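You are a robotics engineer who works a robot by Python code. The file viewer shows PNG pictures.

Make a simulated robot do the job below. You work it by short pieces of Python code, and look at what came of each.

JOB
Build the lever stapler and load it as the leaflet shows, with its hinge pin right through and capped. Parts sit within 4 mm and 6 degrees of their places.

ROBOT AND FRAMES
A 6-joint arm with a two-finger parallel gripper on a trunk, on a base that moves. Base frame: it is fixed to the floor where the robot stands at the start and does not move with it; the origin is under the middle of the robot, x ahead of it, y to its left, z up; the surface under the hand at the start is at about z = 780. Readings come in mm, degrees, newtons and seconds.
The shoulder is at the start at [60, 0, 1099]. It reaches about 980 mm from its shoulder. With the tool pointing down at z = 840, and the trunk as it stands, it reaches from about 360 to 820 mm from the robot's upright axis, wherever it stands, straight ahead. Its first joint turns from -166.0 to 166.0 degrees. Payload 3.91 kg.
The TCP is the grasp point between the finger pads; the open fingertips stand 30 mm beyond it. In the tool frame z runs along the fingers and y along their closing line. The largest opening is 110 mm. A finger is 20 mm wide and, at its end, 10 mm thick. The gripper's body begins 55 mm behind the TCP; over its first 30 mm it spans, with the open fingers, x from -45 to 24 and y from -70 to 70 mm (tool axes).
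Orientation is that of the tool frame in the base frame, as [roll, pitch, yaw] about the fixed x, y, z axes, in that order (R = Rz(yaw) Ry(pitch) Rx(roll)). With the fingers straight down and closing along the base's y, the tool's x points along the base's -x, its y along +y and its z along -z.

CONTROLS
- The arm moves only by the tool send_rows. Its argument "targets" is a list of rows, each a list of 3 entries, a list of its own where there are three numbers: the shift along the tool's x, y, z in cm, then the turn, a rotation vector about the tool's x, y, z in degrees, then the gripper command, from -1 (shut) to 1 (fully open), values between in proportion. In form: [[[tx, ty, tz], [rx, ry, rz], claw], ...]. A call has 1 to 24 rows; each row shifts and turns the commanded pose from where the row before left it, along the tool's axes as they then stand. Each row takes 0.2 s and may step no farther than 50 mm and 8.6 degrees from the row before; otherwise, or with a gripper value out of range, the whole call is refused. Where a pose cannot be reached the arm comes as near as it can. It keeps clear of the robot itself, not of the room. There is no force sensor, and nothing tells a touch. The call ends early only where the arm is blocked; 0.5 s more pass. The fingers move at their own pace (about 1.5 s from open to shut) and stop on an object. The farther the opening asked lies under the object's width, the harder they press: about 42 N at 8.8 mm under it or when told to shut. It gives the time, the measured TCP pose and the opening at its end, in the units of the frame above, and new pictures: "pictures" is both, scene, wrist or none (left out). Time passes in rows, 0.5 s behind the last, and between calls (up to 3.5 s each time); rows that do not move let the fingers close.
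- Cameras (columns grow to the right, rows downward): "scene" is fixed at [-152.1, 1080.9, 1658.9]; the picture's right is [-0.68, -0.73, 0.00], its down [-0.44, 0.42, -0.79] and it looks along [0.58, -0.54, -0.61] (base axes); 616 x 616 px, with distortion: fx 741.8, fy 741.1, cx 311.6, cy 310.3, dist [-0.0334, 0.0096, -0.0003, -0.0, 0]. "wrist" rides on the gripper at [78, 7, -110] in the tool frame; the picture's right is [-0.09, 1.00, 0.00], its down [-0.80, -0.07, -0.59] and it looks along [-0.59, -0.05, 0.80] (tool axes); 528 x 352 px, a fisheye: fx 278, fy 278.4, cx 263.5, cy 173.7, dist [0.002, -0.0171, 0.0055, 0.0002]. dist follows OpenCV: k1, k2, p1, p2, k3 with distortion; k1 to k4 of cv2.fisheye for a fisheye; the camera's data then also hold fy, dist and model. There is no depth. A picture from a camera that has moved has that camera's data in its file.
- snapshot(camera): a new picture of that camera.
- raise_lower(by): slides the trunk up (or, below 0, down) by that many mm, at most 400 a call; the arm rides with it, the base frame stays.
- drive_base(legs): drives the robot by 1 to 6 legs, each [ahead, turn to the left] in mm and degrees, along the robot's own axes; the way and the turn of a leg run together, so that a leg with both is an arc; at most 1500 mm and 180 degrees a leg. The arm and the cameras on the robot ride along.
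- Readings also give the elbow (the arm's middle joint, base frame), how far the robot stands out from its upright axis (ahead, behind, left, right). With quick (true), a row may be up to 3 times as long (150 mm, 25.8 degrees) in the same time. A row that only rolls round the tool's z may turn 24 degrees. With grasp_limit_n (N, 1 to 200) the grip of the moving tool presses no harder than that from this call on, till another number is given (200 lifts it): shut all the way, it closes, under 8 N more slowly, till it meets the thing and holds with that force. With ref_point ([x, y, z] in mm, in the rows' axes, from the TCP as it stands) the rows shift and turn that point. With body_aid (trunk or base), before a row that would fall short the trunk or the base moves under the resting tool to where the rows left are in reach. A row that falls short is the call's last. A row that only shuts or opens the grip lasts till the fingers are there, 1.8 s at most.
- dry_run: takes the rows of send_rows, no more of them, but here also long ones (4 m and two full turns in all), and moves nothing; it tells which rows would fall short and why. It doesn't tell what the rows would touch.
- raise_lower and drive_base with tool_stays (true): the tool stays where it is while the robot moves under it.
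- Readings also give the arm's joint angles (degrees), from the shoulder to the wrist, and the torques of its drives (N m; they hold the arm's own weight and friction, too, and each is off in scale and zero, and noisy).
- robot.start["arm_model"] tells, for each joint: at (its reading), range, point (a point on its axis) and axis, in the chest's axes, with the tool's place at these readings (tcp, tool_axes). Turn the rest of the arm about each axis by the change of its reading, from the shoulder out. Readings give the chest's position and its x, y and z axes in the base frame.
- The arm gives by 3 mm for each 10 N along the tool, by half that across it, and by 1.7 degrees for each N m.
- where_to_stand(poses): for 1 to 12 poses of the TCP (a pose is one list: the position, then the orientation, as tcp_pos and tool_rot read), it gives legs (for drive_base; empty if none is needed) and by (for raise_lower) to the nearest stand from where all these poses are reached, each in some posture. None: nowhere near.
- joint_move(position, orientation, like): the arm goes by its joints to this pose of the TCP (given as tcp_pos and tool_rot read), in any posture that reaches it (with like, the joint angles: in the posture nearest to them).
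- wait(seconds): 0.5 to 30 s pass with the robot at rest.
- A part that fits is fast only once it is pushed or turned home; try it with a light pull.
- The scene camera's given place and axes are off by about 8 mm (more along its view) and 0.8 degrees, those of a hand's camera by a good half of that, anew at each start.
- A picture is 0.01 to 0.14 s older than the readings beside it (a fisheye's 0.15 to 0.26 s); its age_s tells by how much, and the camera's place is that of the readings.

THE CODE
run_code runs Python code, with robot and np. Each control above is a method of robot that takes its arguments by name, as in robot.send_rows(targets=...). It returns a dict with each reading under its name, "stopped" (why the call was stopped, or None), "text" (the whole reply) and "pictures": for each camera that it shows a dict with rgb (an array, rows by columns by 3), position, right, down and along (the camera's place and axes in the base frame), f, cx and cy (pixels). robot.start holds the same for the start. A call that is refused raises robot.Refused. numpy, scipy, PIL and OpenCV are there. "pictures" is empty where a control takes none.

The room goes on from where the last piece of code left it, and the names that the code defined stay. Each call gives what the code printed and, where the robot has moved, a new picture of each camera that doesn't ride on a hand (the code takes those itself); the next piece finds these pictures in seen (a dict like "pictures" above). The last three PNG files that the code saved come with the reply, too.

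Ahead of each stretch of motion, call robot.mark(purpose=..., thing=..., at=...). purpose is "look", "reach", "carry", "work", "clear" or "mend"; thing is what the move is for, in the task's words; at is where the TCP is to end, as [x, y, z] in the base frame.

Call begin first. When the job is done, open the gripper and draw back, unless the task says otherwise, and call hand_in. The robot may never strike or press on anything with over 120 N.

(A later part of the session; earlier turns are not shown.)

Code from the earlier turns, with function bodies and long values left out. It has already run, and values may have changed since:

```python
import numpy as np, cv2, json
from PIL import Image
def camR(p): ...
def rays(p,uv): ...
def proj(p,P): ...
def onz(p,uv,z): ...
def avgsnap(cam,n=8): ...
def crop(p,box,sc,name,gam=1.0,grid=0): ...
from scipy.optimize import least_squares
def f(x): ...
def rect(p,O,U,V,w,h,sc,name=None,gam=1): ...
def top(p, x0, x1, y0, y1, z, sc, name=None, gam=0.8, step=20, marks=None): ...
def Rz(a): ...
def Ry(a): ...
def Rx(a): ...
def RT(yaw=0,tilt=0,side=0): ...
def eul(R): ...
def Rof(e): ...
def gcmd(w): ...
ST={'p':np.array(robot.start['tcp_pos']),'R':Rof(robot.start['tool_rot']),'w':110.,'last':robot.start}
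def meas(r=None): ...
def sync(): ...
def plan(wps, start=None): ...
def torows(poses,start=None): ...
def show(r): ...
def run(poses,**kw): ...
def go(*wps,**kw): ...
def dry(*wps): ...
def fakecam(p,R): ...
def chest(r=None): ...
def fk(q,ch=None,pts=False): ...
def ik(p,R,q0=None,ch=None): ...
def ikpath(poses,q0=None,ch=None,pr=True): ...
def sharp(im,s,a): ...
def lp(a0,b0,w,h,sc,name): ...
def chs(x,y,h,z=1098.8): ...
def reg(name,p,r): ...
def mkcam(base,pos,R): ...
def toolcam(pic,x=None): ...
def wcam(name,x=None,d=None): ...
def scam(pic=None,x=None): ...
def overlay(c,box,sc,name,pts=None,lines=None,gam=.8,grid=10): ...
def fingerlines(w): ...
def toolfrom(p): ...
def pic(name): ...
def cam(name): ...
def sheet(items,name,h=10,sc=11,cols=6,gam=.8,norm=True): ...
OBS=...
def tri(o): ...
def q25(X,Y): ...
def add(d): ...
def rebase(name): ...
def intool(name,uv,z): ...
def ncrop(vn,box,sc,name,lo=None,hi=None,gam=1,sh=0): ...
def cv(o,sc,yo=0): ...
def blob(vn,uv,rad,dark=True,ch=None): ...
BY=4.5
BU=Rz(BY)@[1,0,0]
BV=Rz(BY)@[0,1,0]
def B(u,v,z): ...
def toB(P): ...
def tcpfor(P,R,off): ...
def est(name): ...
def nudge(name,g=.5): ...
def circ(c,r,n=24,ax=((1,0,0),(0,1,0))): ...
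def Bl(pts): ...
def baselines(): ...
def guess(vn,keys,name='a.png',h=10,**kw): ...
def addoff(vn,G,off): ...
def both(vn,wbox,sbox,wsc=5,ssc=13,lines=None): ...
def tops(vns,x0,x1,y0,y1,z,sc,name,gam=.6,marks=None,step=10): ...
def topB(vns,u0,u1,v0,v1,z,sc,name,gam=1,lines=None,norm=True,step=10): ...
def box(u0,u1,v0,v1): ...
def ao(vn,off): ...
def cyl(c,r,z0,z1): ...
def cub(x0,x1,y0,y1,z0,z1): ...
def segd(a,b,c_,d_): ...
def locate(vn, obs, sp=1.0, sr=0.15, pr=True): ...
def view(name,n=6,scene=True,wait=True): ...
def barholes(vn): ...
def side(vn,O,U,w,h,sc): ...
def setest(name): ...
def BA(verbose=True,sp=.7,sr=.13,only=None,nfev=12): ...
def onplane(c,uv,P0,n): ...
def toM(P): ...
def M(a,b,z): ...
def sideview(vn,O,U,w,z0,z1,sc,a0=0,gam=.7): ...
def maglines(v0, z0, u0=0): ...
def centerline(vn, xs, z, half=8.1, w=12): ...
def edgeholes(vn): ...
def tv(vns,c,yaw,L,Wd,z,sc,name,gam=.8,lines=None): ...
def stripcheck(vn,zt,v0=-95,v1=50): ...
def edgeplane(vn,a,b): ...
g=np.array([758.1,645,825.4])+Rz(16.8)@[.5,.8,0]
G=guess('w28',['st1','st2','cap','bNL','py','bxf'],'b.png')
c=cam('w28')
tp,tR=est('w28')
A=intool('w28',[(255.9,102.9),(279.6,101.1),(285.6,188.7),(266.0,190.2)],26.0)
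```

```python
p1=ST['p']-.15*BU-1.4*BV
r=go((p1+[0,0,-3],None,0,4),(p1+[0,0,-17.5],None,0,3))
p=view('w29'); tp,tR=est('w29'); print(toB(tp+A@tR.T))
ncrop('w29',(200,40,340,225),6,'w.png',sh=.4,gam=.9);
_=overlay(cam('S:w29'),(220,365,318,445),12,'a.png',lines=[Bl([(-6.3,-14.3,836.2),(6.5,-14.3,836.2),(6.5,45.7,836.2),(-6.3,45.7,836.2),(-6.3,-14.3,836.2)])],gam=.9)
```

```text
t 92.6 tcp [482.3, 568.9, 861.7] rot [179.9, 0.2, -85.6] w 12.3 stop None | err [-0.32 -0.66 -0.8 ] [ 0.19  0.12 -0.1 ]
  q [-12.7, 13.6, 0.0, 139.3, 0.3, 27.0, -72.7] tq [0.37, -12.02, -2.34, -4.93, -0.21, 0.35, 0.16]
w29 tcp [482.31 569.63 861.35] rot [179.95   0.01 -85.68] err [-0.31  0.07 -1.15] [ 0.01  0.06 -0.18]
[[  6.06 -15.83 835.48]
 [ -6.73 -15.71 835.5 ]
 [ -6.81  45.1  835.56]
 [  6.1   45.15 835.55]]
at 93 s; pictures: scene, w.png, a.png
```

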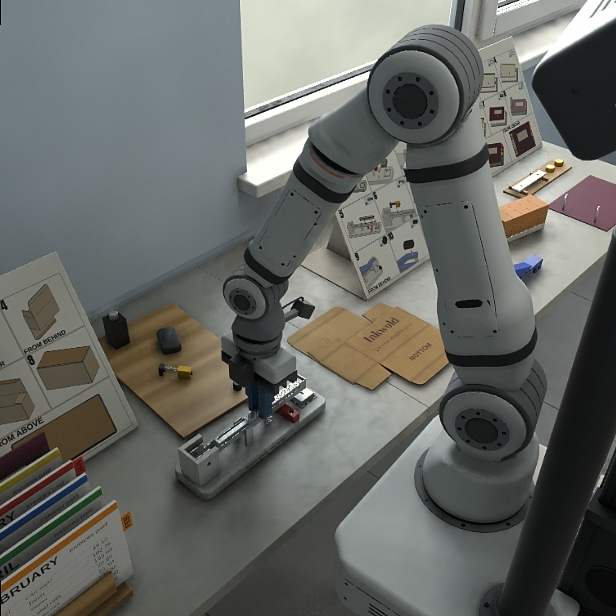

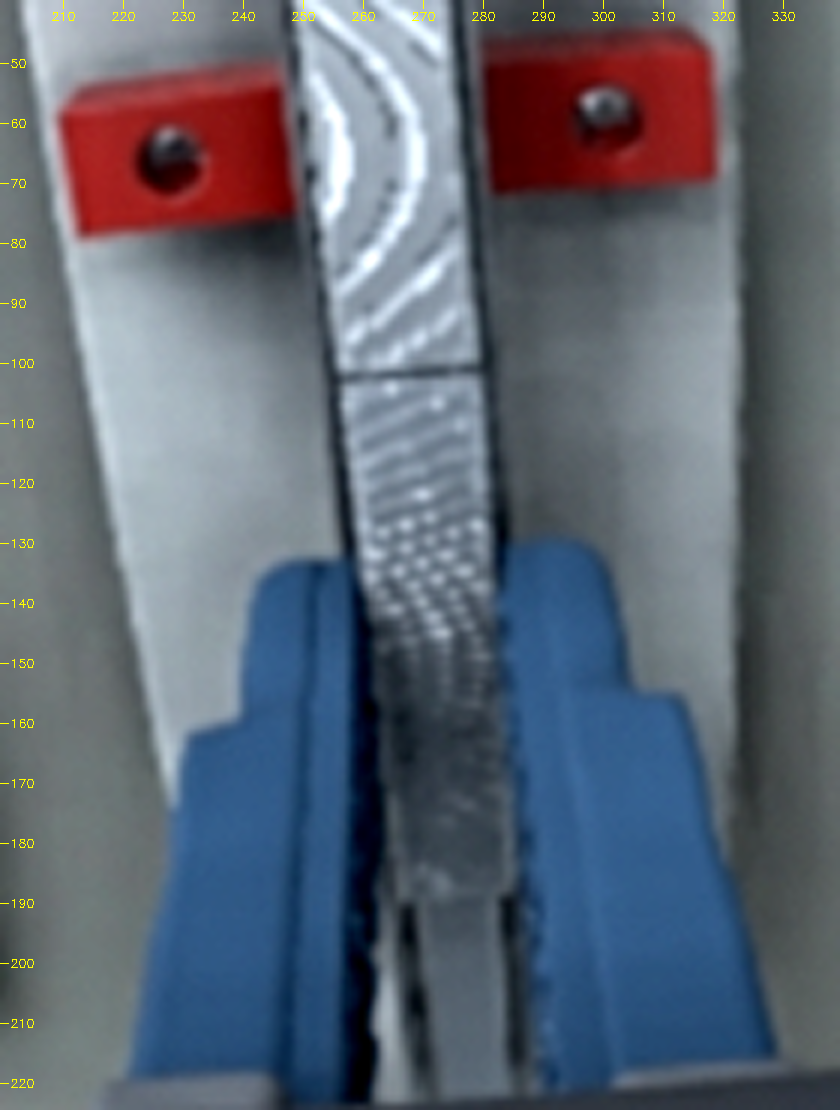

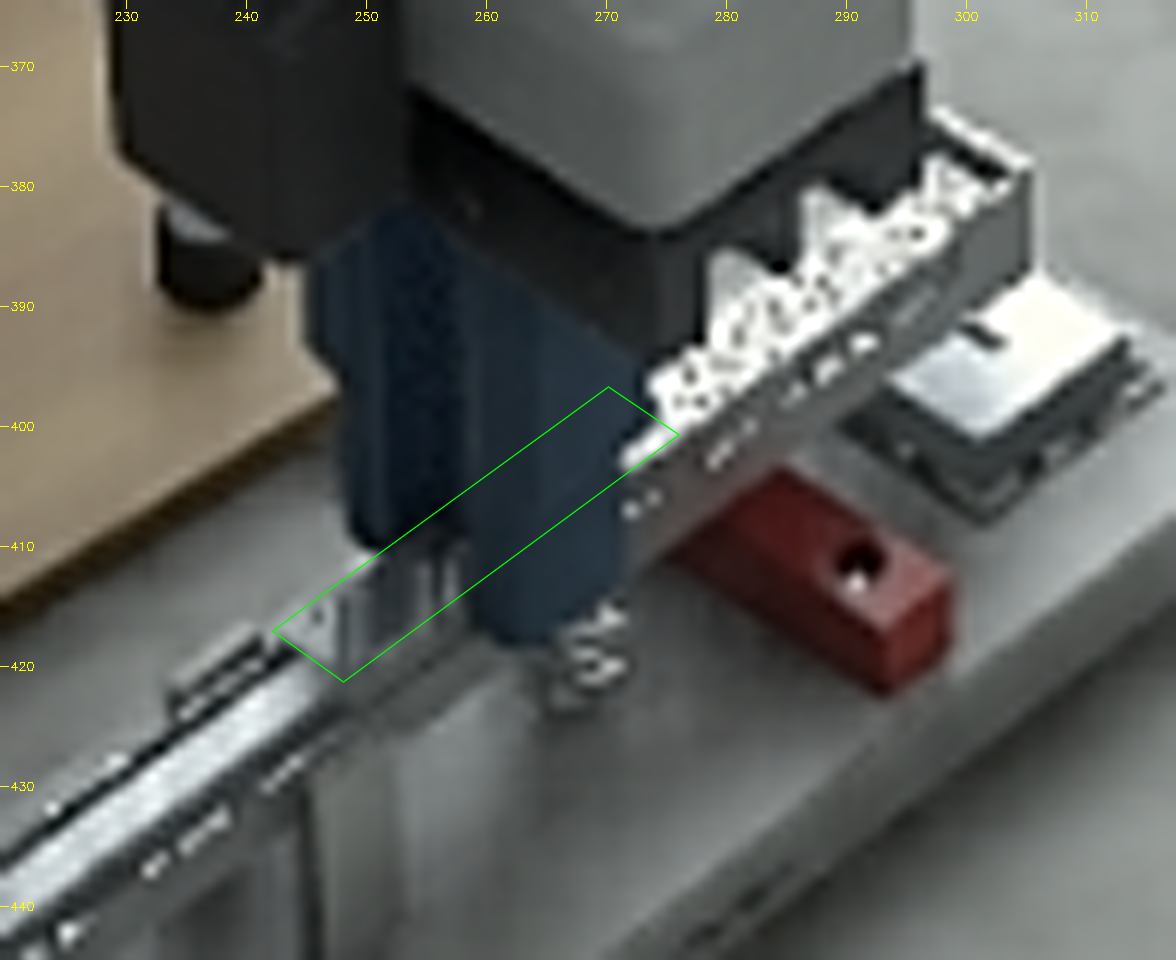

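```python
p0=ST['p'].copy()
r=go((p0+[0,0,-.6],None,0,3))
robot.mark(purpose='clear',thing='second staple strip',at=(p0+[0,0,25]).tolist())
r=go((None,None,24),(p0+[0,0,25],None,24,13))
robot.mark(purpose='reach',thing='pusher',at=[666.2,583.9,826.5])
r=go(((530,572,893),RT(80),28,30),((655,580,868),RT(40),28,30),((666.2,583.9,858),RT(37),28,9))
p=view('w30'); crop(p,(0,0,528,352),2.5,'w.png',.8,20)
locate('w23',[(k,OBS[k]['w23']) for k in('s2c','s2d','py','bxf','st2','hoD','poF','poN')],sp=.7)
tv(['w30','w23','w28','w14'],(666.2,583.9),37,84,30,804.5,10,'b.png',lines=[box(-12,10,-6.4,6.4),box(36.5,42,-6.4,6.4)])
```

```text
t 93.4 tcp [482.2, 568.9, 861.7] rot [-180.0, 0.2, -85.6] w 12.3 stop None | err [-0.42 -0.66 -0.2 ] [ 0.2   0.02 -0.1 ]
  q [-12.7, 13.7, 0.0, 139.3, 0.3, 26.9, -72.7] tq [0.87, -9.93, -2.37, -4.78, -0.12, 0.13, 0.13]
t 94.7 tcp [481.6, 569.9, 886.8] rot [-180.0, 0.1, -85.6] w 24.1 stop None | err [-1.02  0.34 -0.7 ] [ 0.1   0.01 -0.1 ]
  q [-12.7, 10.0, 0.0, 138.4, 0.2, 31.4, -72.7] tq [0.52, -10.58, -2.49, -6.12, -0.18, 0.29, 0.14]
t 97.1 tcp [666.6, 585.5, 857.8] rot [-180.0, -0.1, -142.8] w 28.0 stop None | err [ 0.4  1.6 -0.2] [-0.06  0.08  0.2 ]
  q [-6.7, 31.9, 0.0, 107.4, -0.3, 40.8, -21.0] tq [0.75, -20.39, -2.44, -6.68, -0.11, 0.19, 0.04]
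w30 tcp [666.87 584.69 858.63] rot [-179.94   -0.23 -142.85] err [0.67 0.79 0.63] [-0.18  0.15  0.15]
w23 d [ 0.37 -0.69 -0.2  -0.01  0.04 -0.14] res [-0.1 -0.   0.   0.1  0.1 -0.5 -0.1 -0.  -0.1 -0.2  0.2  0.2  0.1  0.4 -0.3  0. ] tcp B [124.98  64.53 859.81] ST B [184.19  14.29 858.  ]
at 98 s; pictures: scene, w.png, b.png
```

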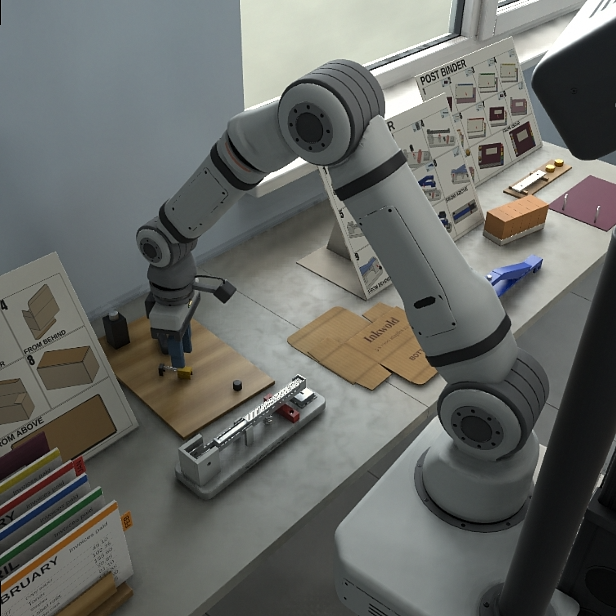

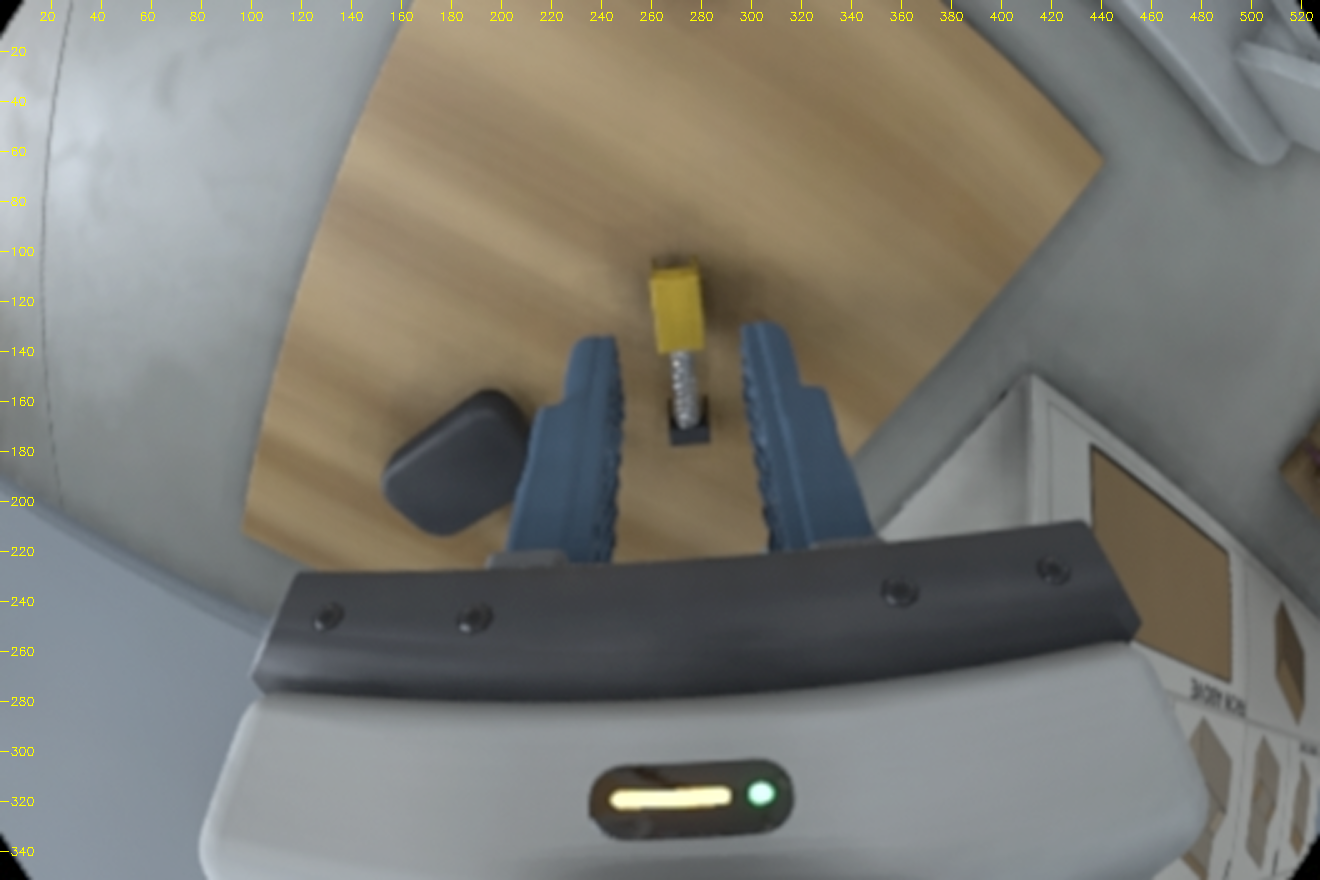

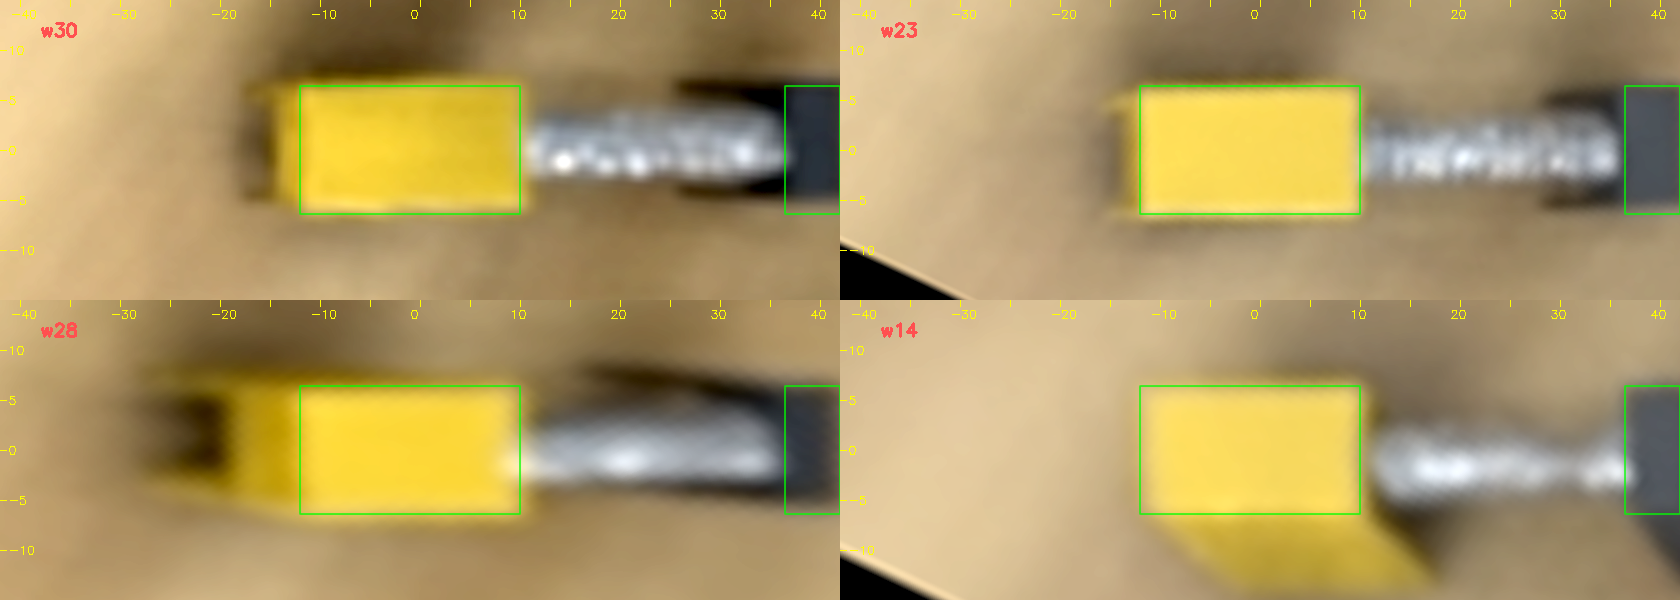

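```python
nudge('w30',.9)
g=np.array([666.2,583.9,826.3])+Rz(37)@[.3,.5,0]
r=go((g+[0,0,12],RT(37.5),28,12),(g,None,28,6),(None,None,0),grasp_limit_n=22)
p=view('g7'); ncrop('g7',(200,100,340,228),8,'w.png',sh=.4,gam=.8);
```

```text
t 99.8 tcp [665.2, 585.2, 825.2] rot [-180.0, 0.4, -142.8] w 11.9 stop None | err [-0.94  0.72 -1.1 ] [ 0.24 -0.32 -0.3 ]
  q [-6.6, 34.9, 0.0, 108.6, 0.1, 36.2, -21.4] tq [0.47, -20.75, -2.46, -6.59, -0.14, 0.34, 0.16]
g7 tcp [665.29 584.08 825.01] rot [ 179.99    0.2  -142.78] err [-0.85 -0.4  -1.29] [ 0.13 -0.15 -0.28]
at 100 s; pictures: scene, w.png
```

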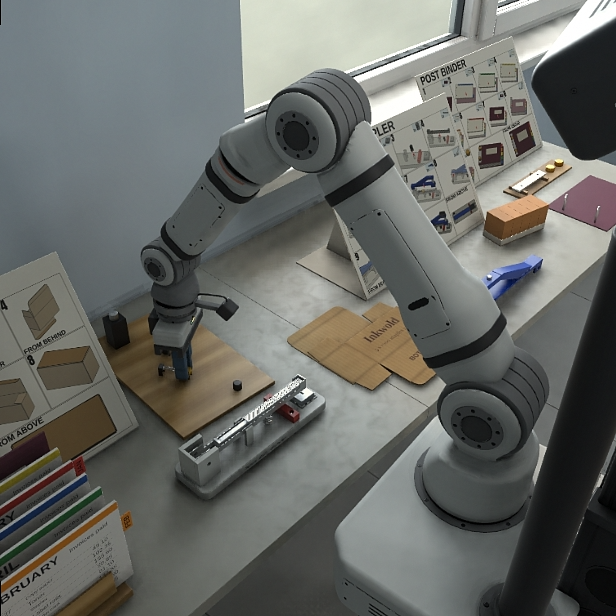

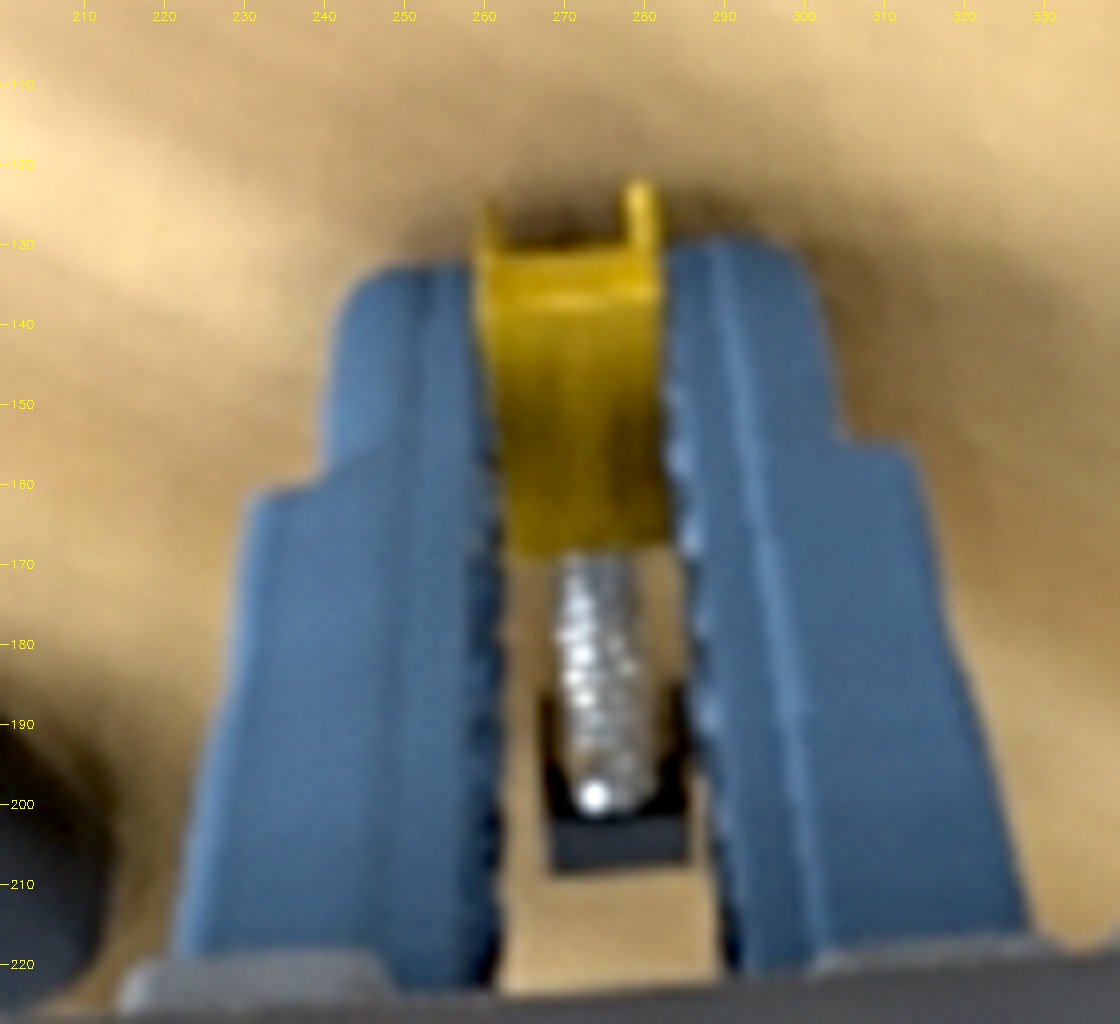

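```python
PU=[(259.6,137.8),(282.2,136),(283.4,167.8),(262.6,169.3),(267.9,209.3),(286,207.9)]
A=intool('g7',PU,20.6); print(A)
ST['p']=ST['p']+[-.5,0,-.6]
robot.mark(purpose='carry',thing='pusher',at=B(.2,58,862.5).tolist())
r=go((ST['p']+[0,0,22],None,0,11),((630,590,885),RT(45),0,30),(B(10,56,895),RT(BY+87),0,30),(B(.2,58,879),RT(BY+90),0,7))
p=view('w31'); ncrop('w31',(200,60,340,228),7,'w.png',sh=.4,gam=.9);
G=guess('w31',['st1','st2','cap','bNL','bxf','poN','poF','bxBR'],'b.png')
ncrop('S:w31',(190,400,270,460),14,'a.png',gam=.8,sh=.3);
```

```text
[[ 11.23  -6.29  20.6 ]
 [ 11.26   6.26  20.6 ]
 [-10.26   5.79  20.6 ]
 [-10.23  -6.65  20.6 ]
 [-43.23  -6.2   20.6 ]
 [-43.1    5.95  20.6 ]]
t 103.4 tcp [477.8, 613.5, 879.0] rot [-180.0, 0.0, -85.9] w 11.8 stop None | err [-1.55  0.46  0.  ] [ 0.  -0.  -0.4]
  q [-19.5, 12.7, 0.0, 136.1, 0.2, 31.1, -65.5] tq [0.84, -11.23, -2.4, -5.43, -0.15, 0.15, 0.18]
w31 tcp [478.3  612.49 878.39] rot [179.9    0.05 -86.03] err [-1.05 -0.55 -0.61] [ 0.04  0.1  -0.53]
at 104 s; pictures: scene, w.png, b.png, a.png
```

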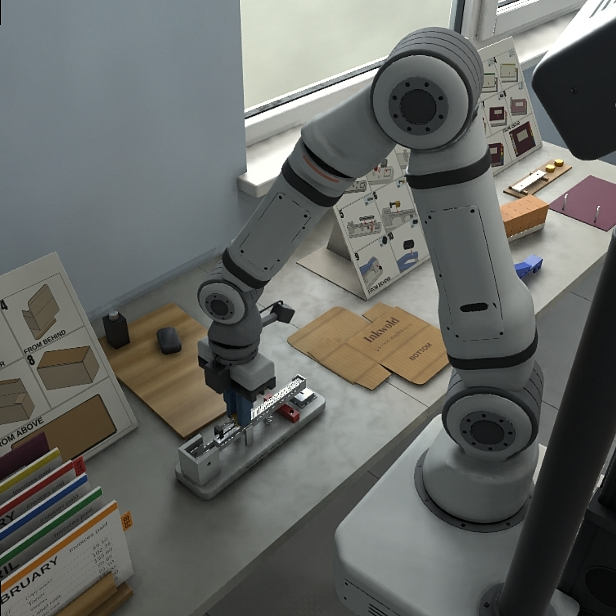

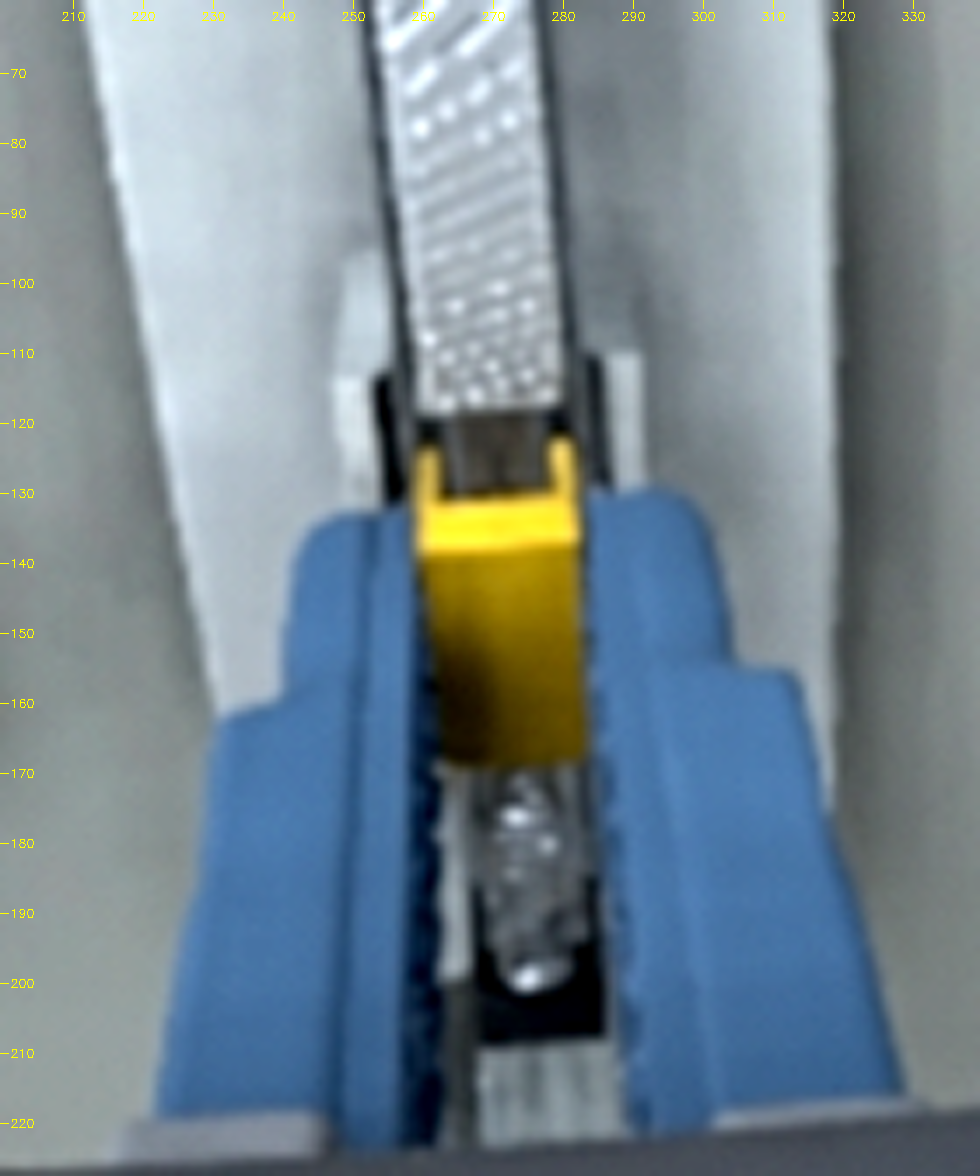

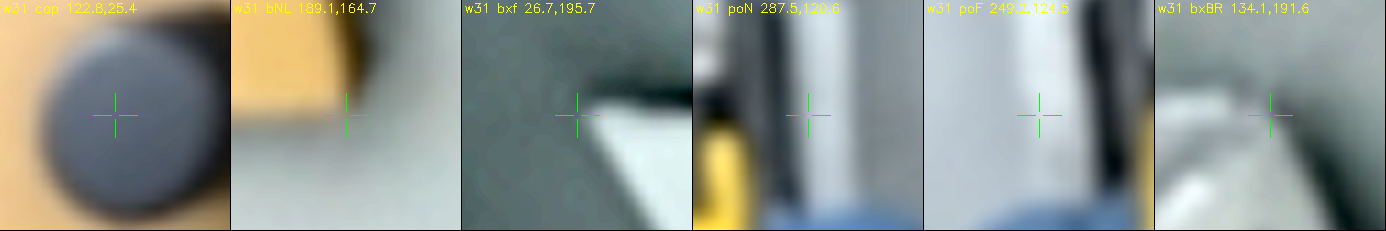

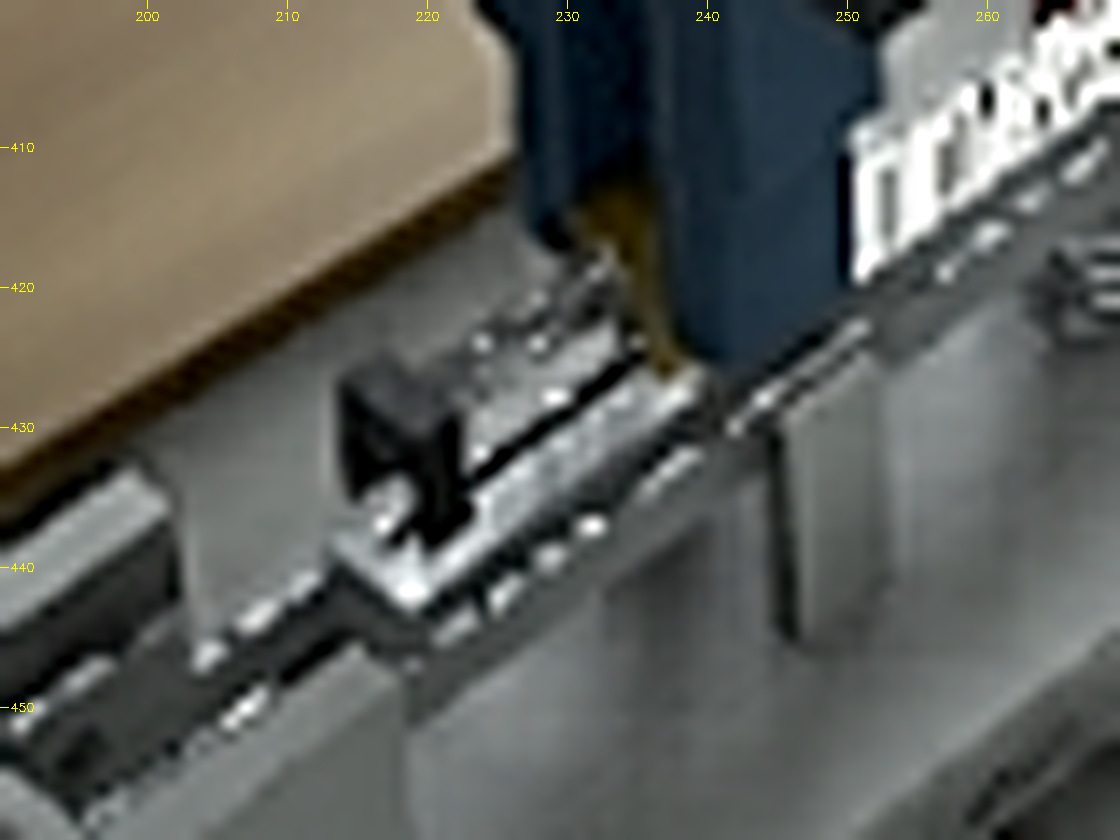

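```python
addoff('w31',G,{'cap':(1.2,.9),'bNL':(0,.3),'bxf':(.5,-1.4)})
locate('w31',[(k,OBS[k]['w31']) for k in('cap','bNL','bxf')]+[(B(-12.1,42.6,831.3),(288.5,109.5)),(B(12.6,42.8,831.3),(249.8,113.3))],sp=.7)
c=cam('w31'); tp,tR=est('w31')
print('strip2 rear',toB(onz(c,[(259,119),(279.6,117.5)],836.2)))
print('pusher',toB(tp+A@tR.T)); print('legs',toB(tp+intool('w31',[(259,123.5),(281,122)],39)@tR.T))
print('bracket S',toB(onplane(scam(),[(219.8,429.5),(220,438.7)],B(-6.2,0,0),BU)),'stop S',toB(onplane(scam(),[(218.8,443.2)],B(-7,0,0),BU)),toB(onplane(scam(),[(212.8,438.7)],B(7.2,0,0),BU)))
print(toM(onz(cam('w19'),[(276.4,181.2),(276.7,184.5)],793.2)))
Image.fromarray(np.vstack([stripcheck('w31',836.2,-20,125),stripcheck('w31',tp[2]-20.6,-20,125)])).save('a.png')
```

```text
w31 d [ 0.76 -0.39  0.23  0.02 -0.08  0.12] res [ 0.2 -1.1  0.9 -0.3 -0.   0.9 -0.4  0.4 -0.7  0.2] tcp B [ -0.32  57.55 878.68] ST B [  0.2  58.  879. ]
strip2 rear [[  6.47  44.99 836.2 ]
 [ -6.32  45.16 836.2 ]]
pusher [[  5.91  46.3  858.08]
 [ -6.64  46.35 858.07]
 [ -6.03  67.86 858.08]
 [  6.4   67.75 858.09]
 [  6.16 100.76 858.11]
 [ -6.   100.71 858.11]]
legs [[  6.56  46.4  839.68]
 [ -6.9   46.65 839.67]]
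bracket S [[ -6.2  100.82 861.29]
 [ -6.2  101.87 842.76]] stop S [[ -7.   105.42 836.61]] [[  7.2  104.48 834.77]]
[[181.27   0.63 793.2 ]
 [185.51   0.7  793.2 ]]
at 104 s; pictures: a.png
```

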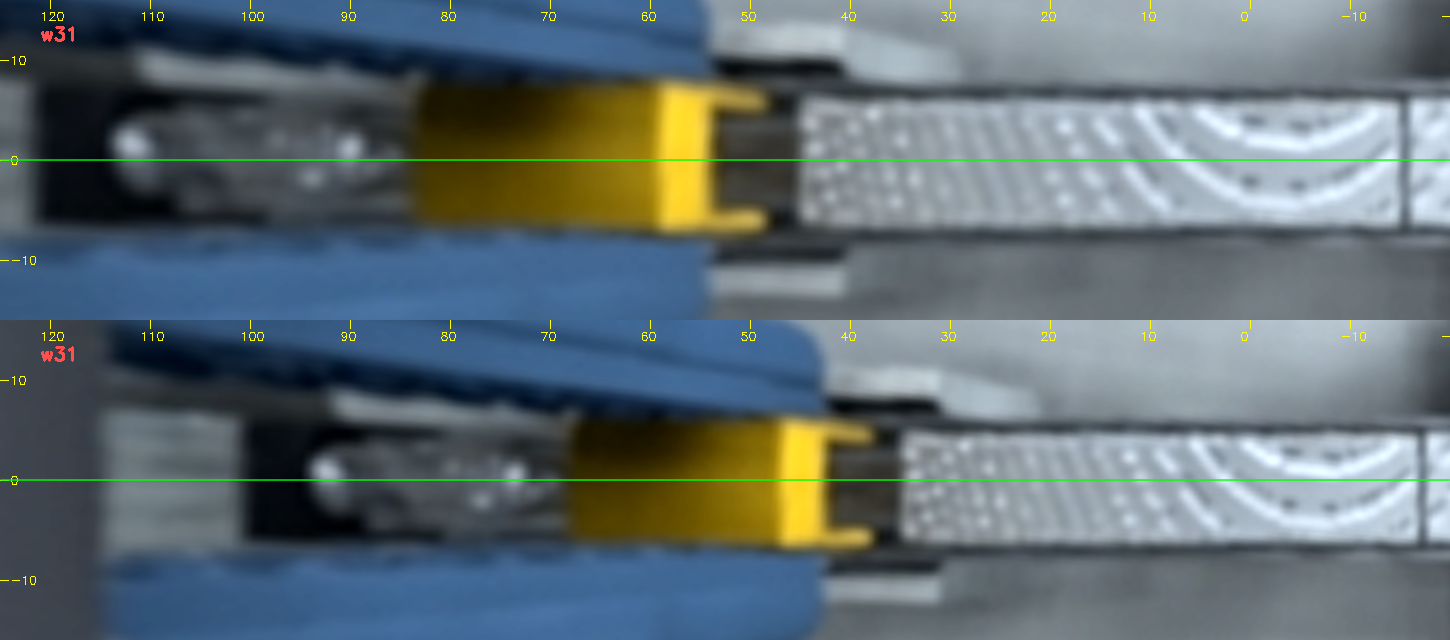

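```python
p1=ST['p']+.25*BU+.15*BV
r=go((p1+[0,0,-2],RT(BY+90.3),0,4),(p1+[0,0,-16.2],None,0,3))
p=view('w32'); tp,tR=est('w32'); print(toB(tp+A@tR.T))
ncrop('w32',(200,80,340,228),7,'w.png',sh=.4,gam=.9);
ncrop('S:w32',(190,400,270,460),14,'a.png',gam=.8,sh=.3);
```

```text
t 105.3 tcp [478.5, 613.0, 866.0] rot [-179.8, 0.5, -85.5] w 12.5 stop None | err [-1.09 -0.21  3.2 ] [ 0.51 -0.16 -0.3 ]
  q [-19.3, 14.6, 0.0, 136.7, 0.9, 28.4, -66.6] tq [-1.28, -9.38, -2.33, -4.69, 0.1, -0.03, 0.12]
w32 tcp [479.44 612.1  865.03] rot [-179.93    0.35  -85.63] err [-0.15 -1.1   2.23] [ 0.36 -0.04 -0.43]
[[  6.06  46.51 844.7 ]
 [ -6.49  46.5  844.67]
 [ -5.99  68.02 844.83]
 [  6.44  67.97 844.86]
 [  6.04 100.98 845.1 ]
 [ -6.12 100.86 845.07]]
at 106 s; pictures: scene, w.png, a.png
```

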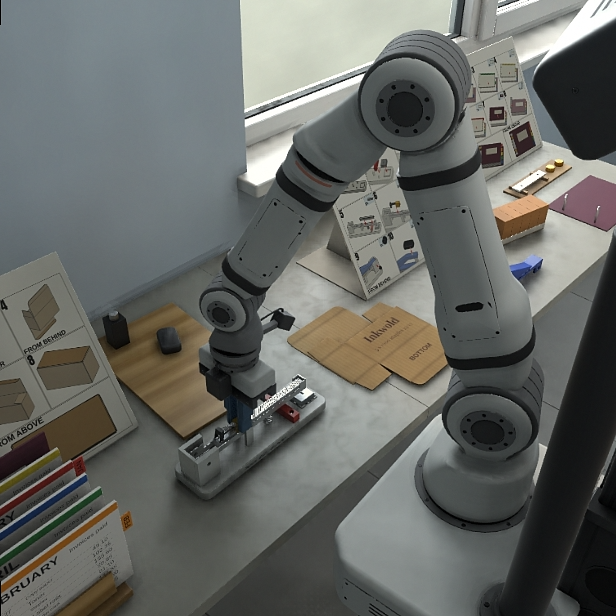

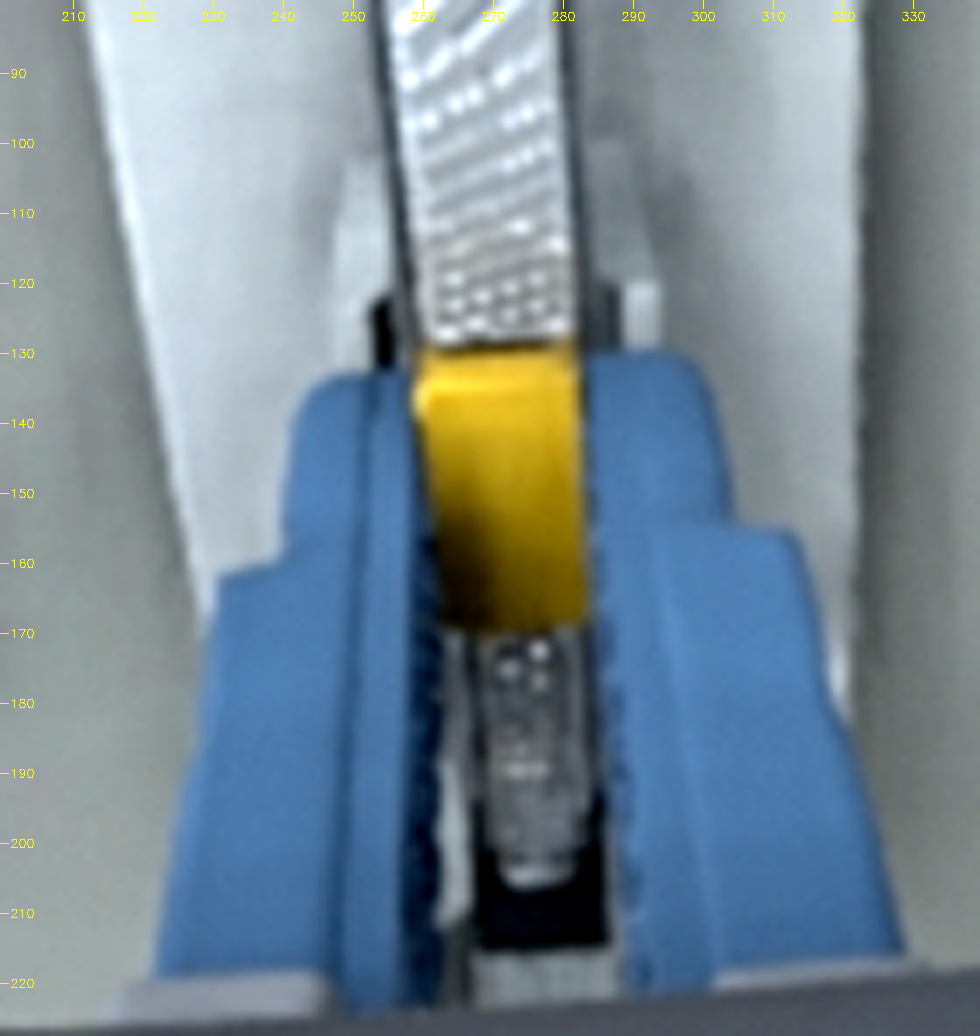

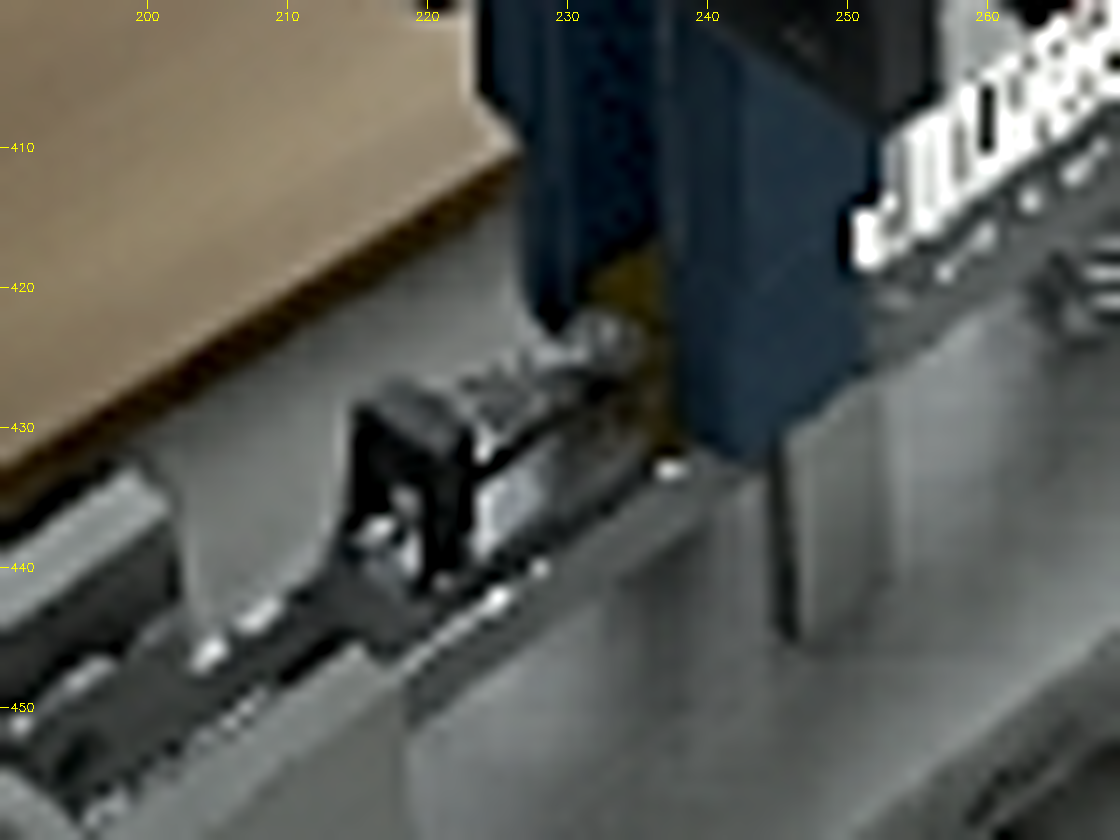

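```python
c=cam('w32'); tp,tR=est('w32')
print('strip2 rear',toB(onz(c,[(260.3,129.3),(281.3,127.8)],836.2)),'tcp',toB(tp))
body={'FT':(11.25,0,20.6),'YR':(-10.25,0,20.6),'KR':(-43.2,0,20.6)}
obs=[((11.25,0,20.6),(270.6,135.5)),((-10.25,-.3,20.6),(273,169.2)),((-43.2,0,20.6),(277,215))]
sob=[((-43.2,6.2,20.6),(220.2,432)),((-43.2,6.2,39),(219.6,442.7))]
def T(x,P): return Ry(x[0])@(np.array(P)-[0,0,25])+[x[1],0,25+x[2]]
tc=toolcam(pic('w32'))
def f(x): return np.r_[np.concatenate([proj(tc,T(x,P))[0]-uv for P,uv in obs]),np.concatenate([proj(scam(),tp+tR@T(x,P))[0]-uv for P,uv in sob])*.7]
rr=least_squares(f,[0,0,0]); print(rr.x,rr.fun)
for n,P in dict(FT=(11.25,0,20.6),FB=(11.25,0,39),RT=(-43.2,0,20.6),RB=(-43.2,0,39)).items(): print(n,toB(tp+tR@T(rr.x,P)))
Image.fromarray(np.vstack([sideview('S:w29',B(-7,0,0),-BV,50,815,865,14,-125,.8),sideview('S:w32',B(-6.2,0,0),-BV,50,815,865,14,-125,.8)])).save('a.png')
```

```text
strip2 rear [[  5.7   45.67 836.2 ]
 [ -6.47  45.77 836.2 ]] tcp [ -0.26  57.6  865.36]
[-8.56  0.44 -1.37] [ 0.16 -0.46  0.19  0.48  0.4   0.14  0.55  0.74  0.43 -0.02]
FT [ -0.23  45.54 844.32]
FB [ -0.18  48.41 826.14]
RT [ -0.19  99.32 852.82]
RB [ -0.14 102.2  834.65]
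at 106 s; pictures: a.png
```

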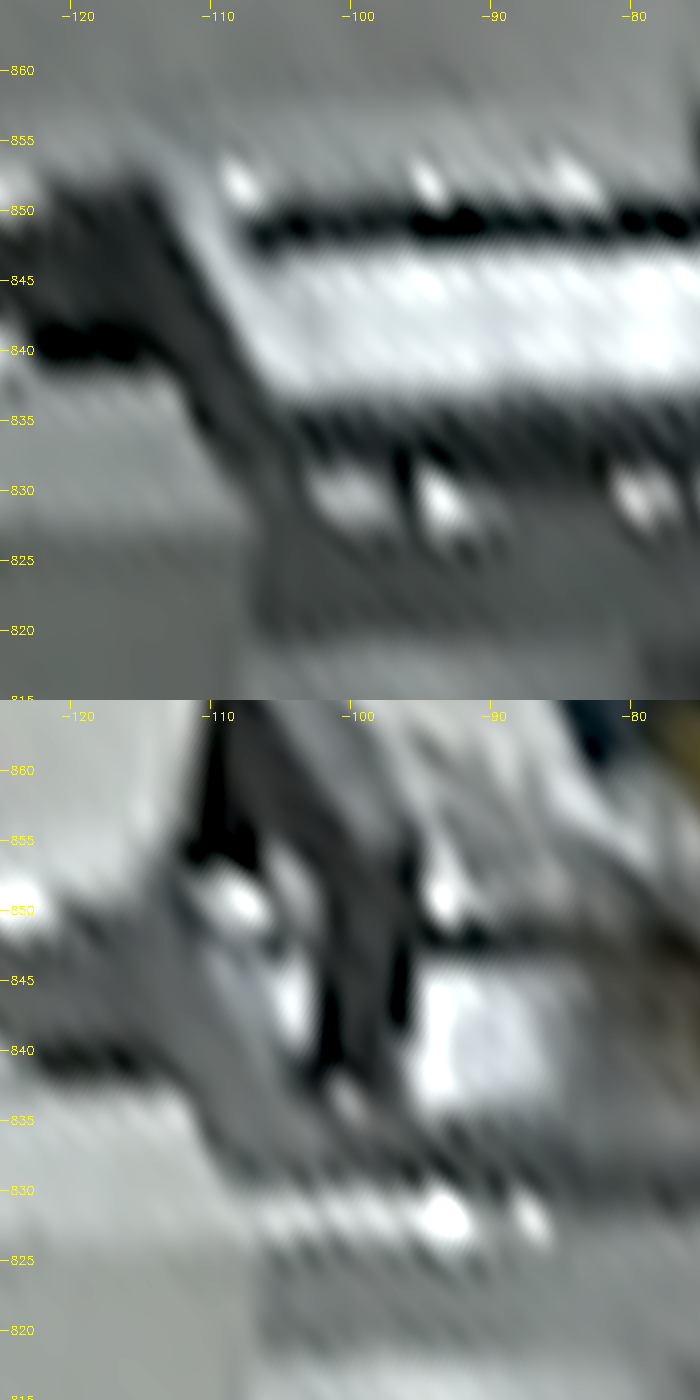

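```python
p0=ST['p'].copy()
robot.mark(purpose='mend',thing='pusher',at=(p0-2.3*BV+[0,0,.5]).tolist())
r=go((p0+[0,0,4],None,0,2),(p0-2.3*BV+[0,0,4],None,0,1.2),(p0-2.3*BV+[0,0,.8],None,0,1.6))
p=view('w33'); tp,tR=est('w33'); print(toB(tp),toB(tp+tR@T(rr.x,(11.25,0,39))),toB(tp+tR@T(rr.x,(-43.2,0,39))))
ncrop('w33',(200,20,340,228),6,'w.png',sh=.4,gam=.9);
ncrop('S:w33',(190,400,270,460),14,'a.png',gam=.8,sh=.3);
```

```text
t 107.4 tcp [478.9, 612.1, 864.0] rot [180.0, 0.2, -85.4] w 11.9 stop None | err [-0.87  1.19  0.4 ] [ 0.2   0.02 -0.2 ]
  q [-19.3, 14.9, 0.0, 136.7, 0.2, 28.3, -66.2] tq [0.79, -12.29, -2.41, -5.69, -0.09, 0.27, 0.06]
w33 tcp [480.25 610.6  863.49] rot [179.93   0.05 -85.51] err [ 0.48 -0.31 -0.11] [ 0.04  0.07 -0.31]
[  0.29  56.3  863.8 ] [  0.28  46.91 824.63] [  0.24 100.73 832.85]
at 108 s; pictures: scene, w.png, a.png
```

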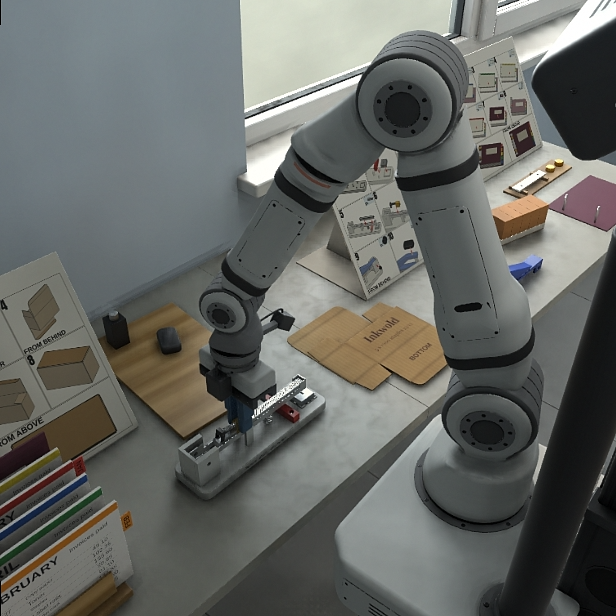

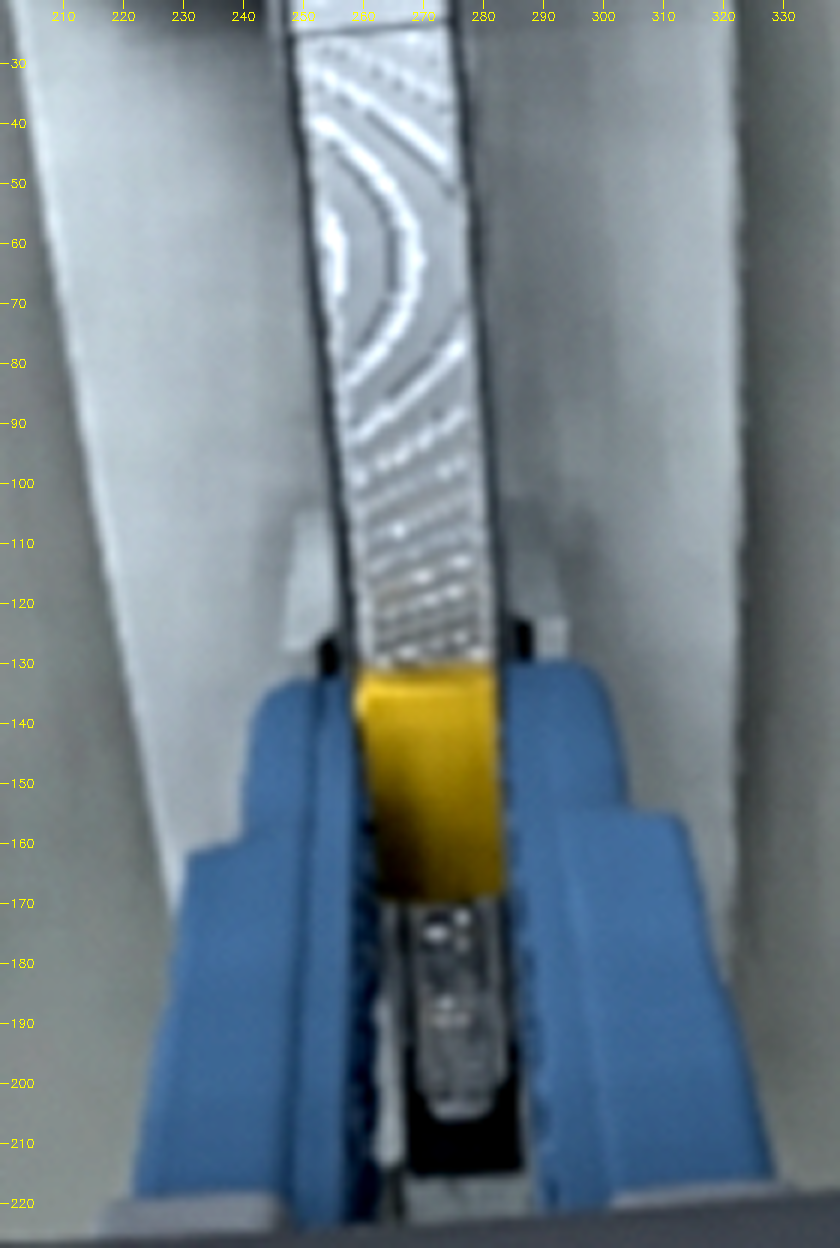

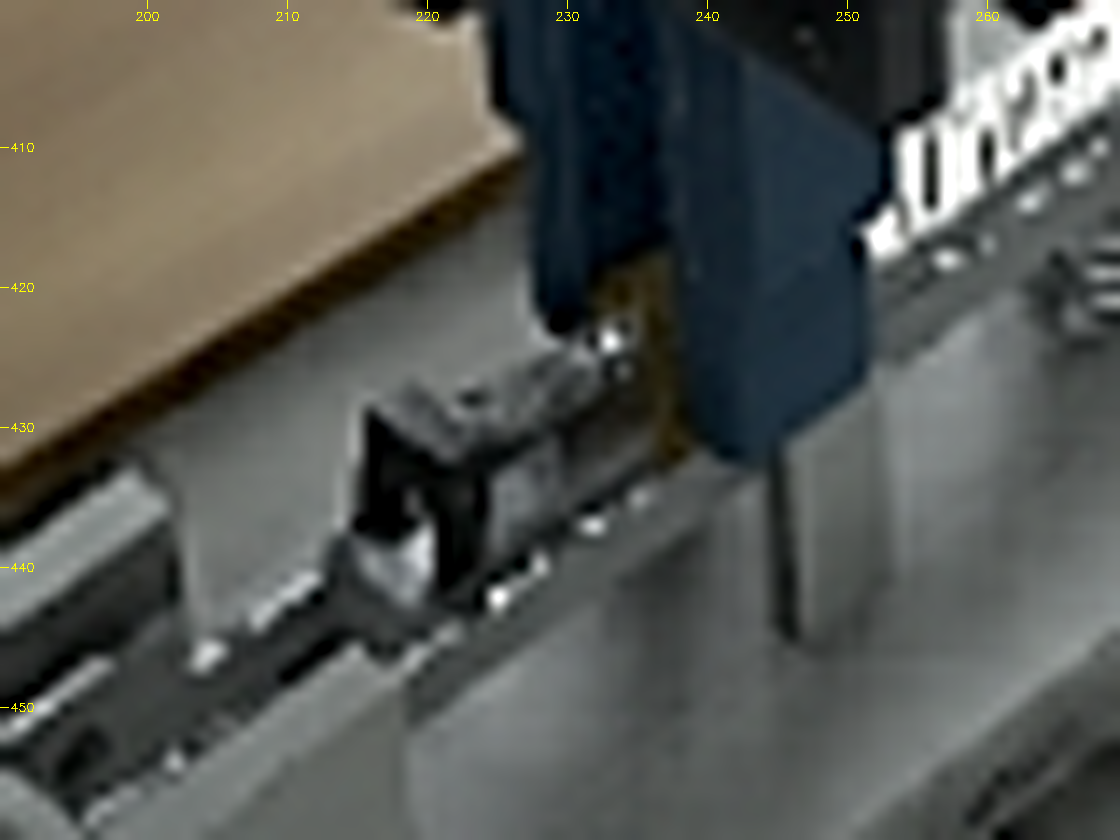

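```python
p0=ST['p'].copy()
robot.mark(purpose='clear',thing='pusher',at=(p0+[0,0,30]).tolist())
r=go((None,None,24),(p0+[0,0,32],None,24,16))
p=view('w34')
ncrop('w34',(200,20,340,228),6,'w.png',sh=.4,gam=.9);
def pushl(v0,z0):
    return [Bl([(-6.2,v0,z0+18.5),(6.2,v0,z0+18.5),(6.2,v0+21.5,z0+18.5),(-6.2,v0+21.5,z0+18.5),(-6.2,v0,z0+18.5)]),Bl([(-6.2,v0+48.4,z0+18.5),(6.2,v0+48.4,z0+18.5),(6.2,v0+54.4,z0+18.5),(-6.2,v0+54.4,z0+18.5),(-6.2,v0+48.4,z0+18.5)])]
_=overlay(cam('S:w34'),(170,360,320,480),9,'a.png',lines=pushl(46,823.5)+[maglines(138,821.9,.2)[0]],gam=.8)
```

```text
t 109.4 tcp [478.6, 612.8, 894.7] rot [180.0, 0.2, -85.4] w 23.9 stop None | err [-1.17  1.89 -0.9 ] [ 0.2   0.02 -0.2 ]
  q [-19.4, 10.5, 0.0, 135.5, 0.2, 33.9, -66.0] tq [1.04, -11.17, -2.57, -6.17, -0.13, 0.32, 0.09]
w34 tcp [479.09 610.21 894.93] rot [179.96   0.   -85.56] err [-0.68 -0.7  -0.67] [-0.    0.04 -0.36]
at 110 s; pictures: scene, w.png, a.png
```

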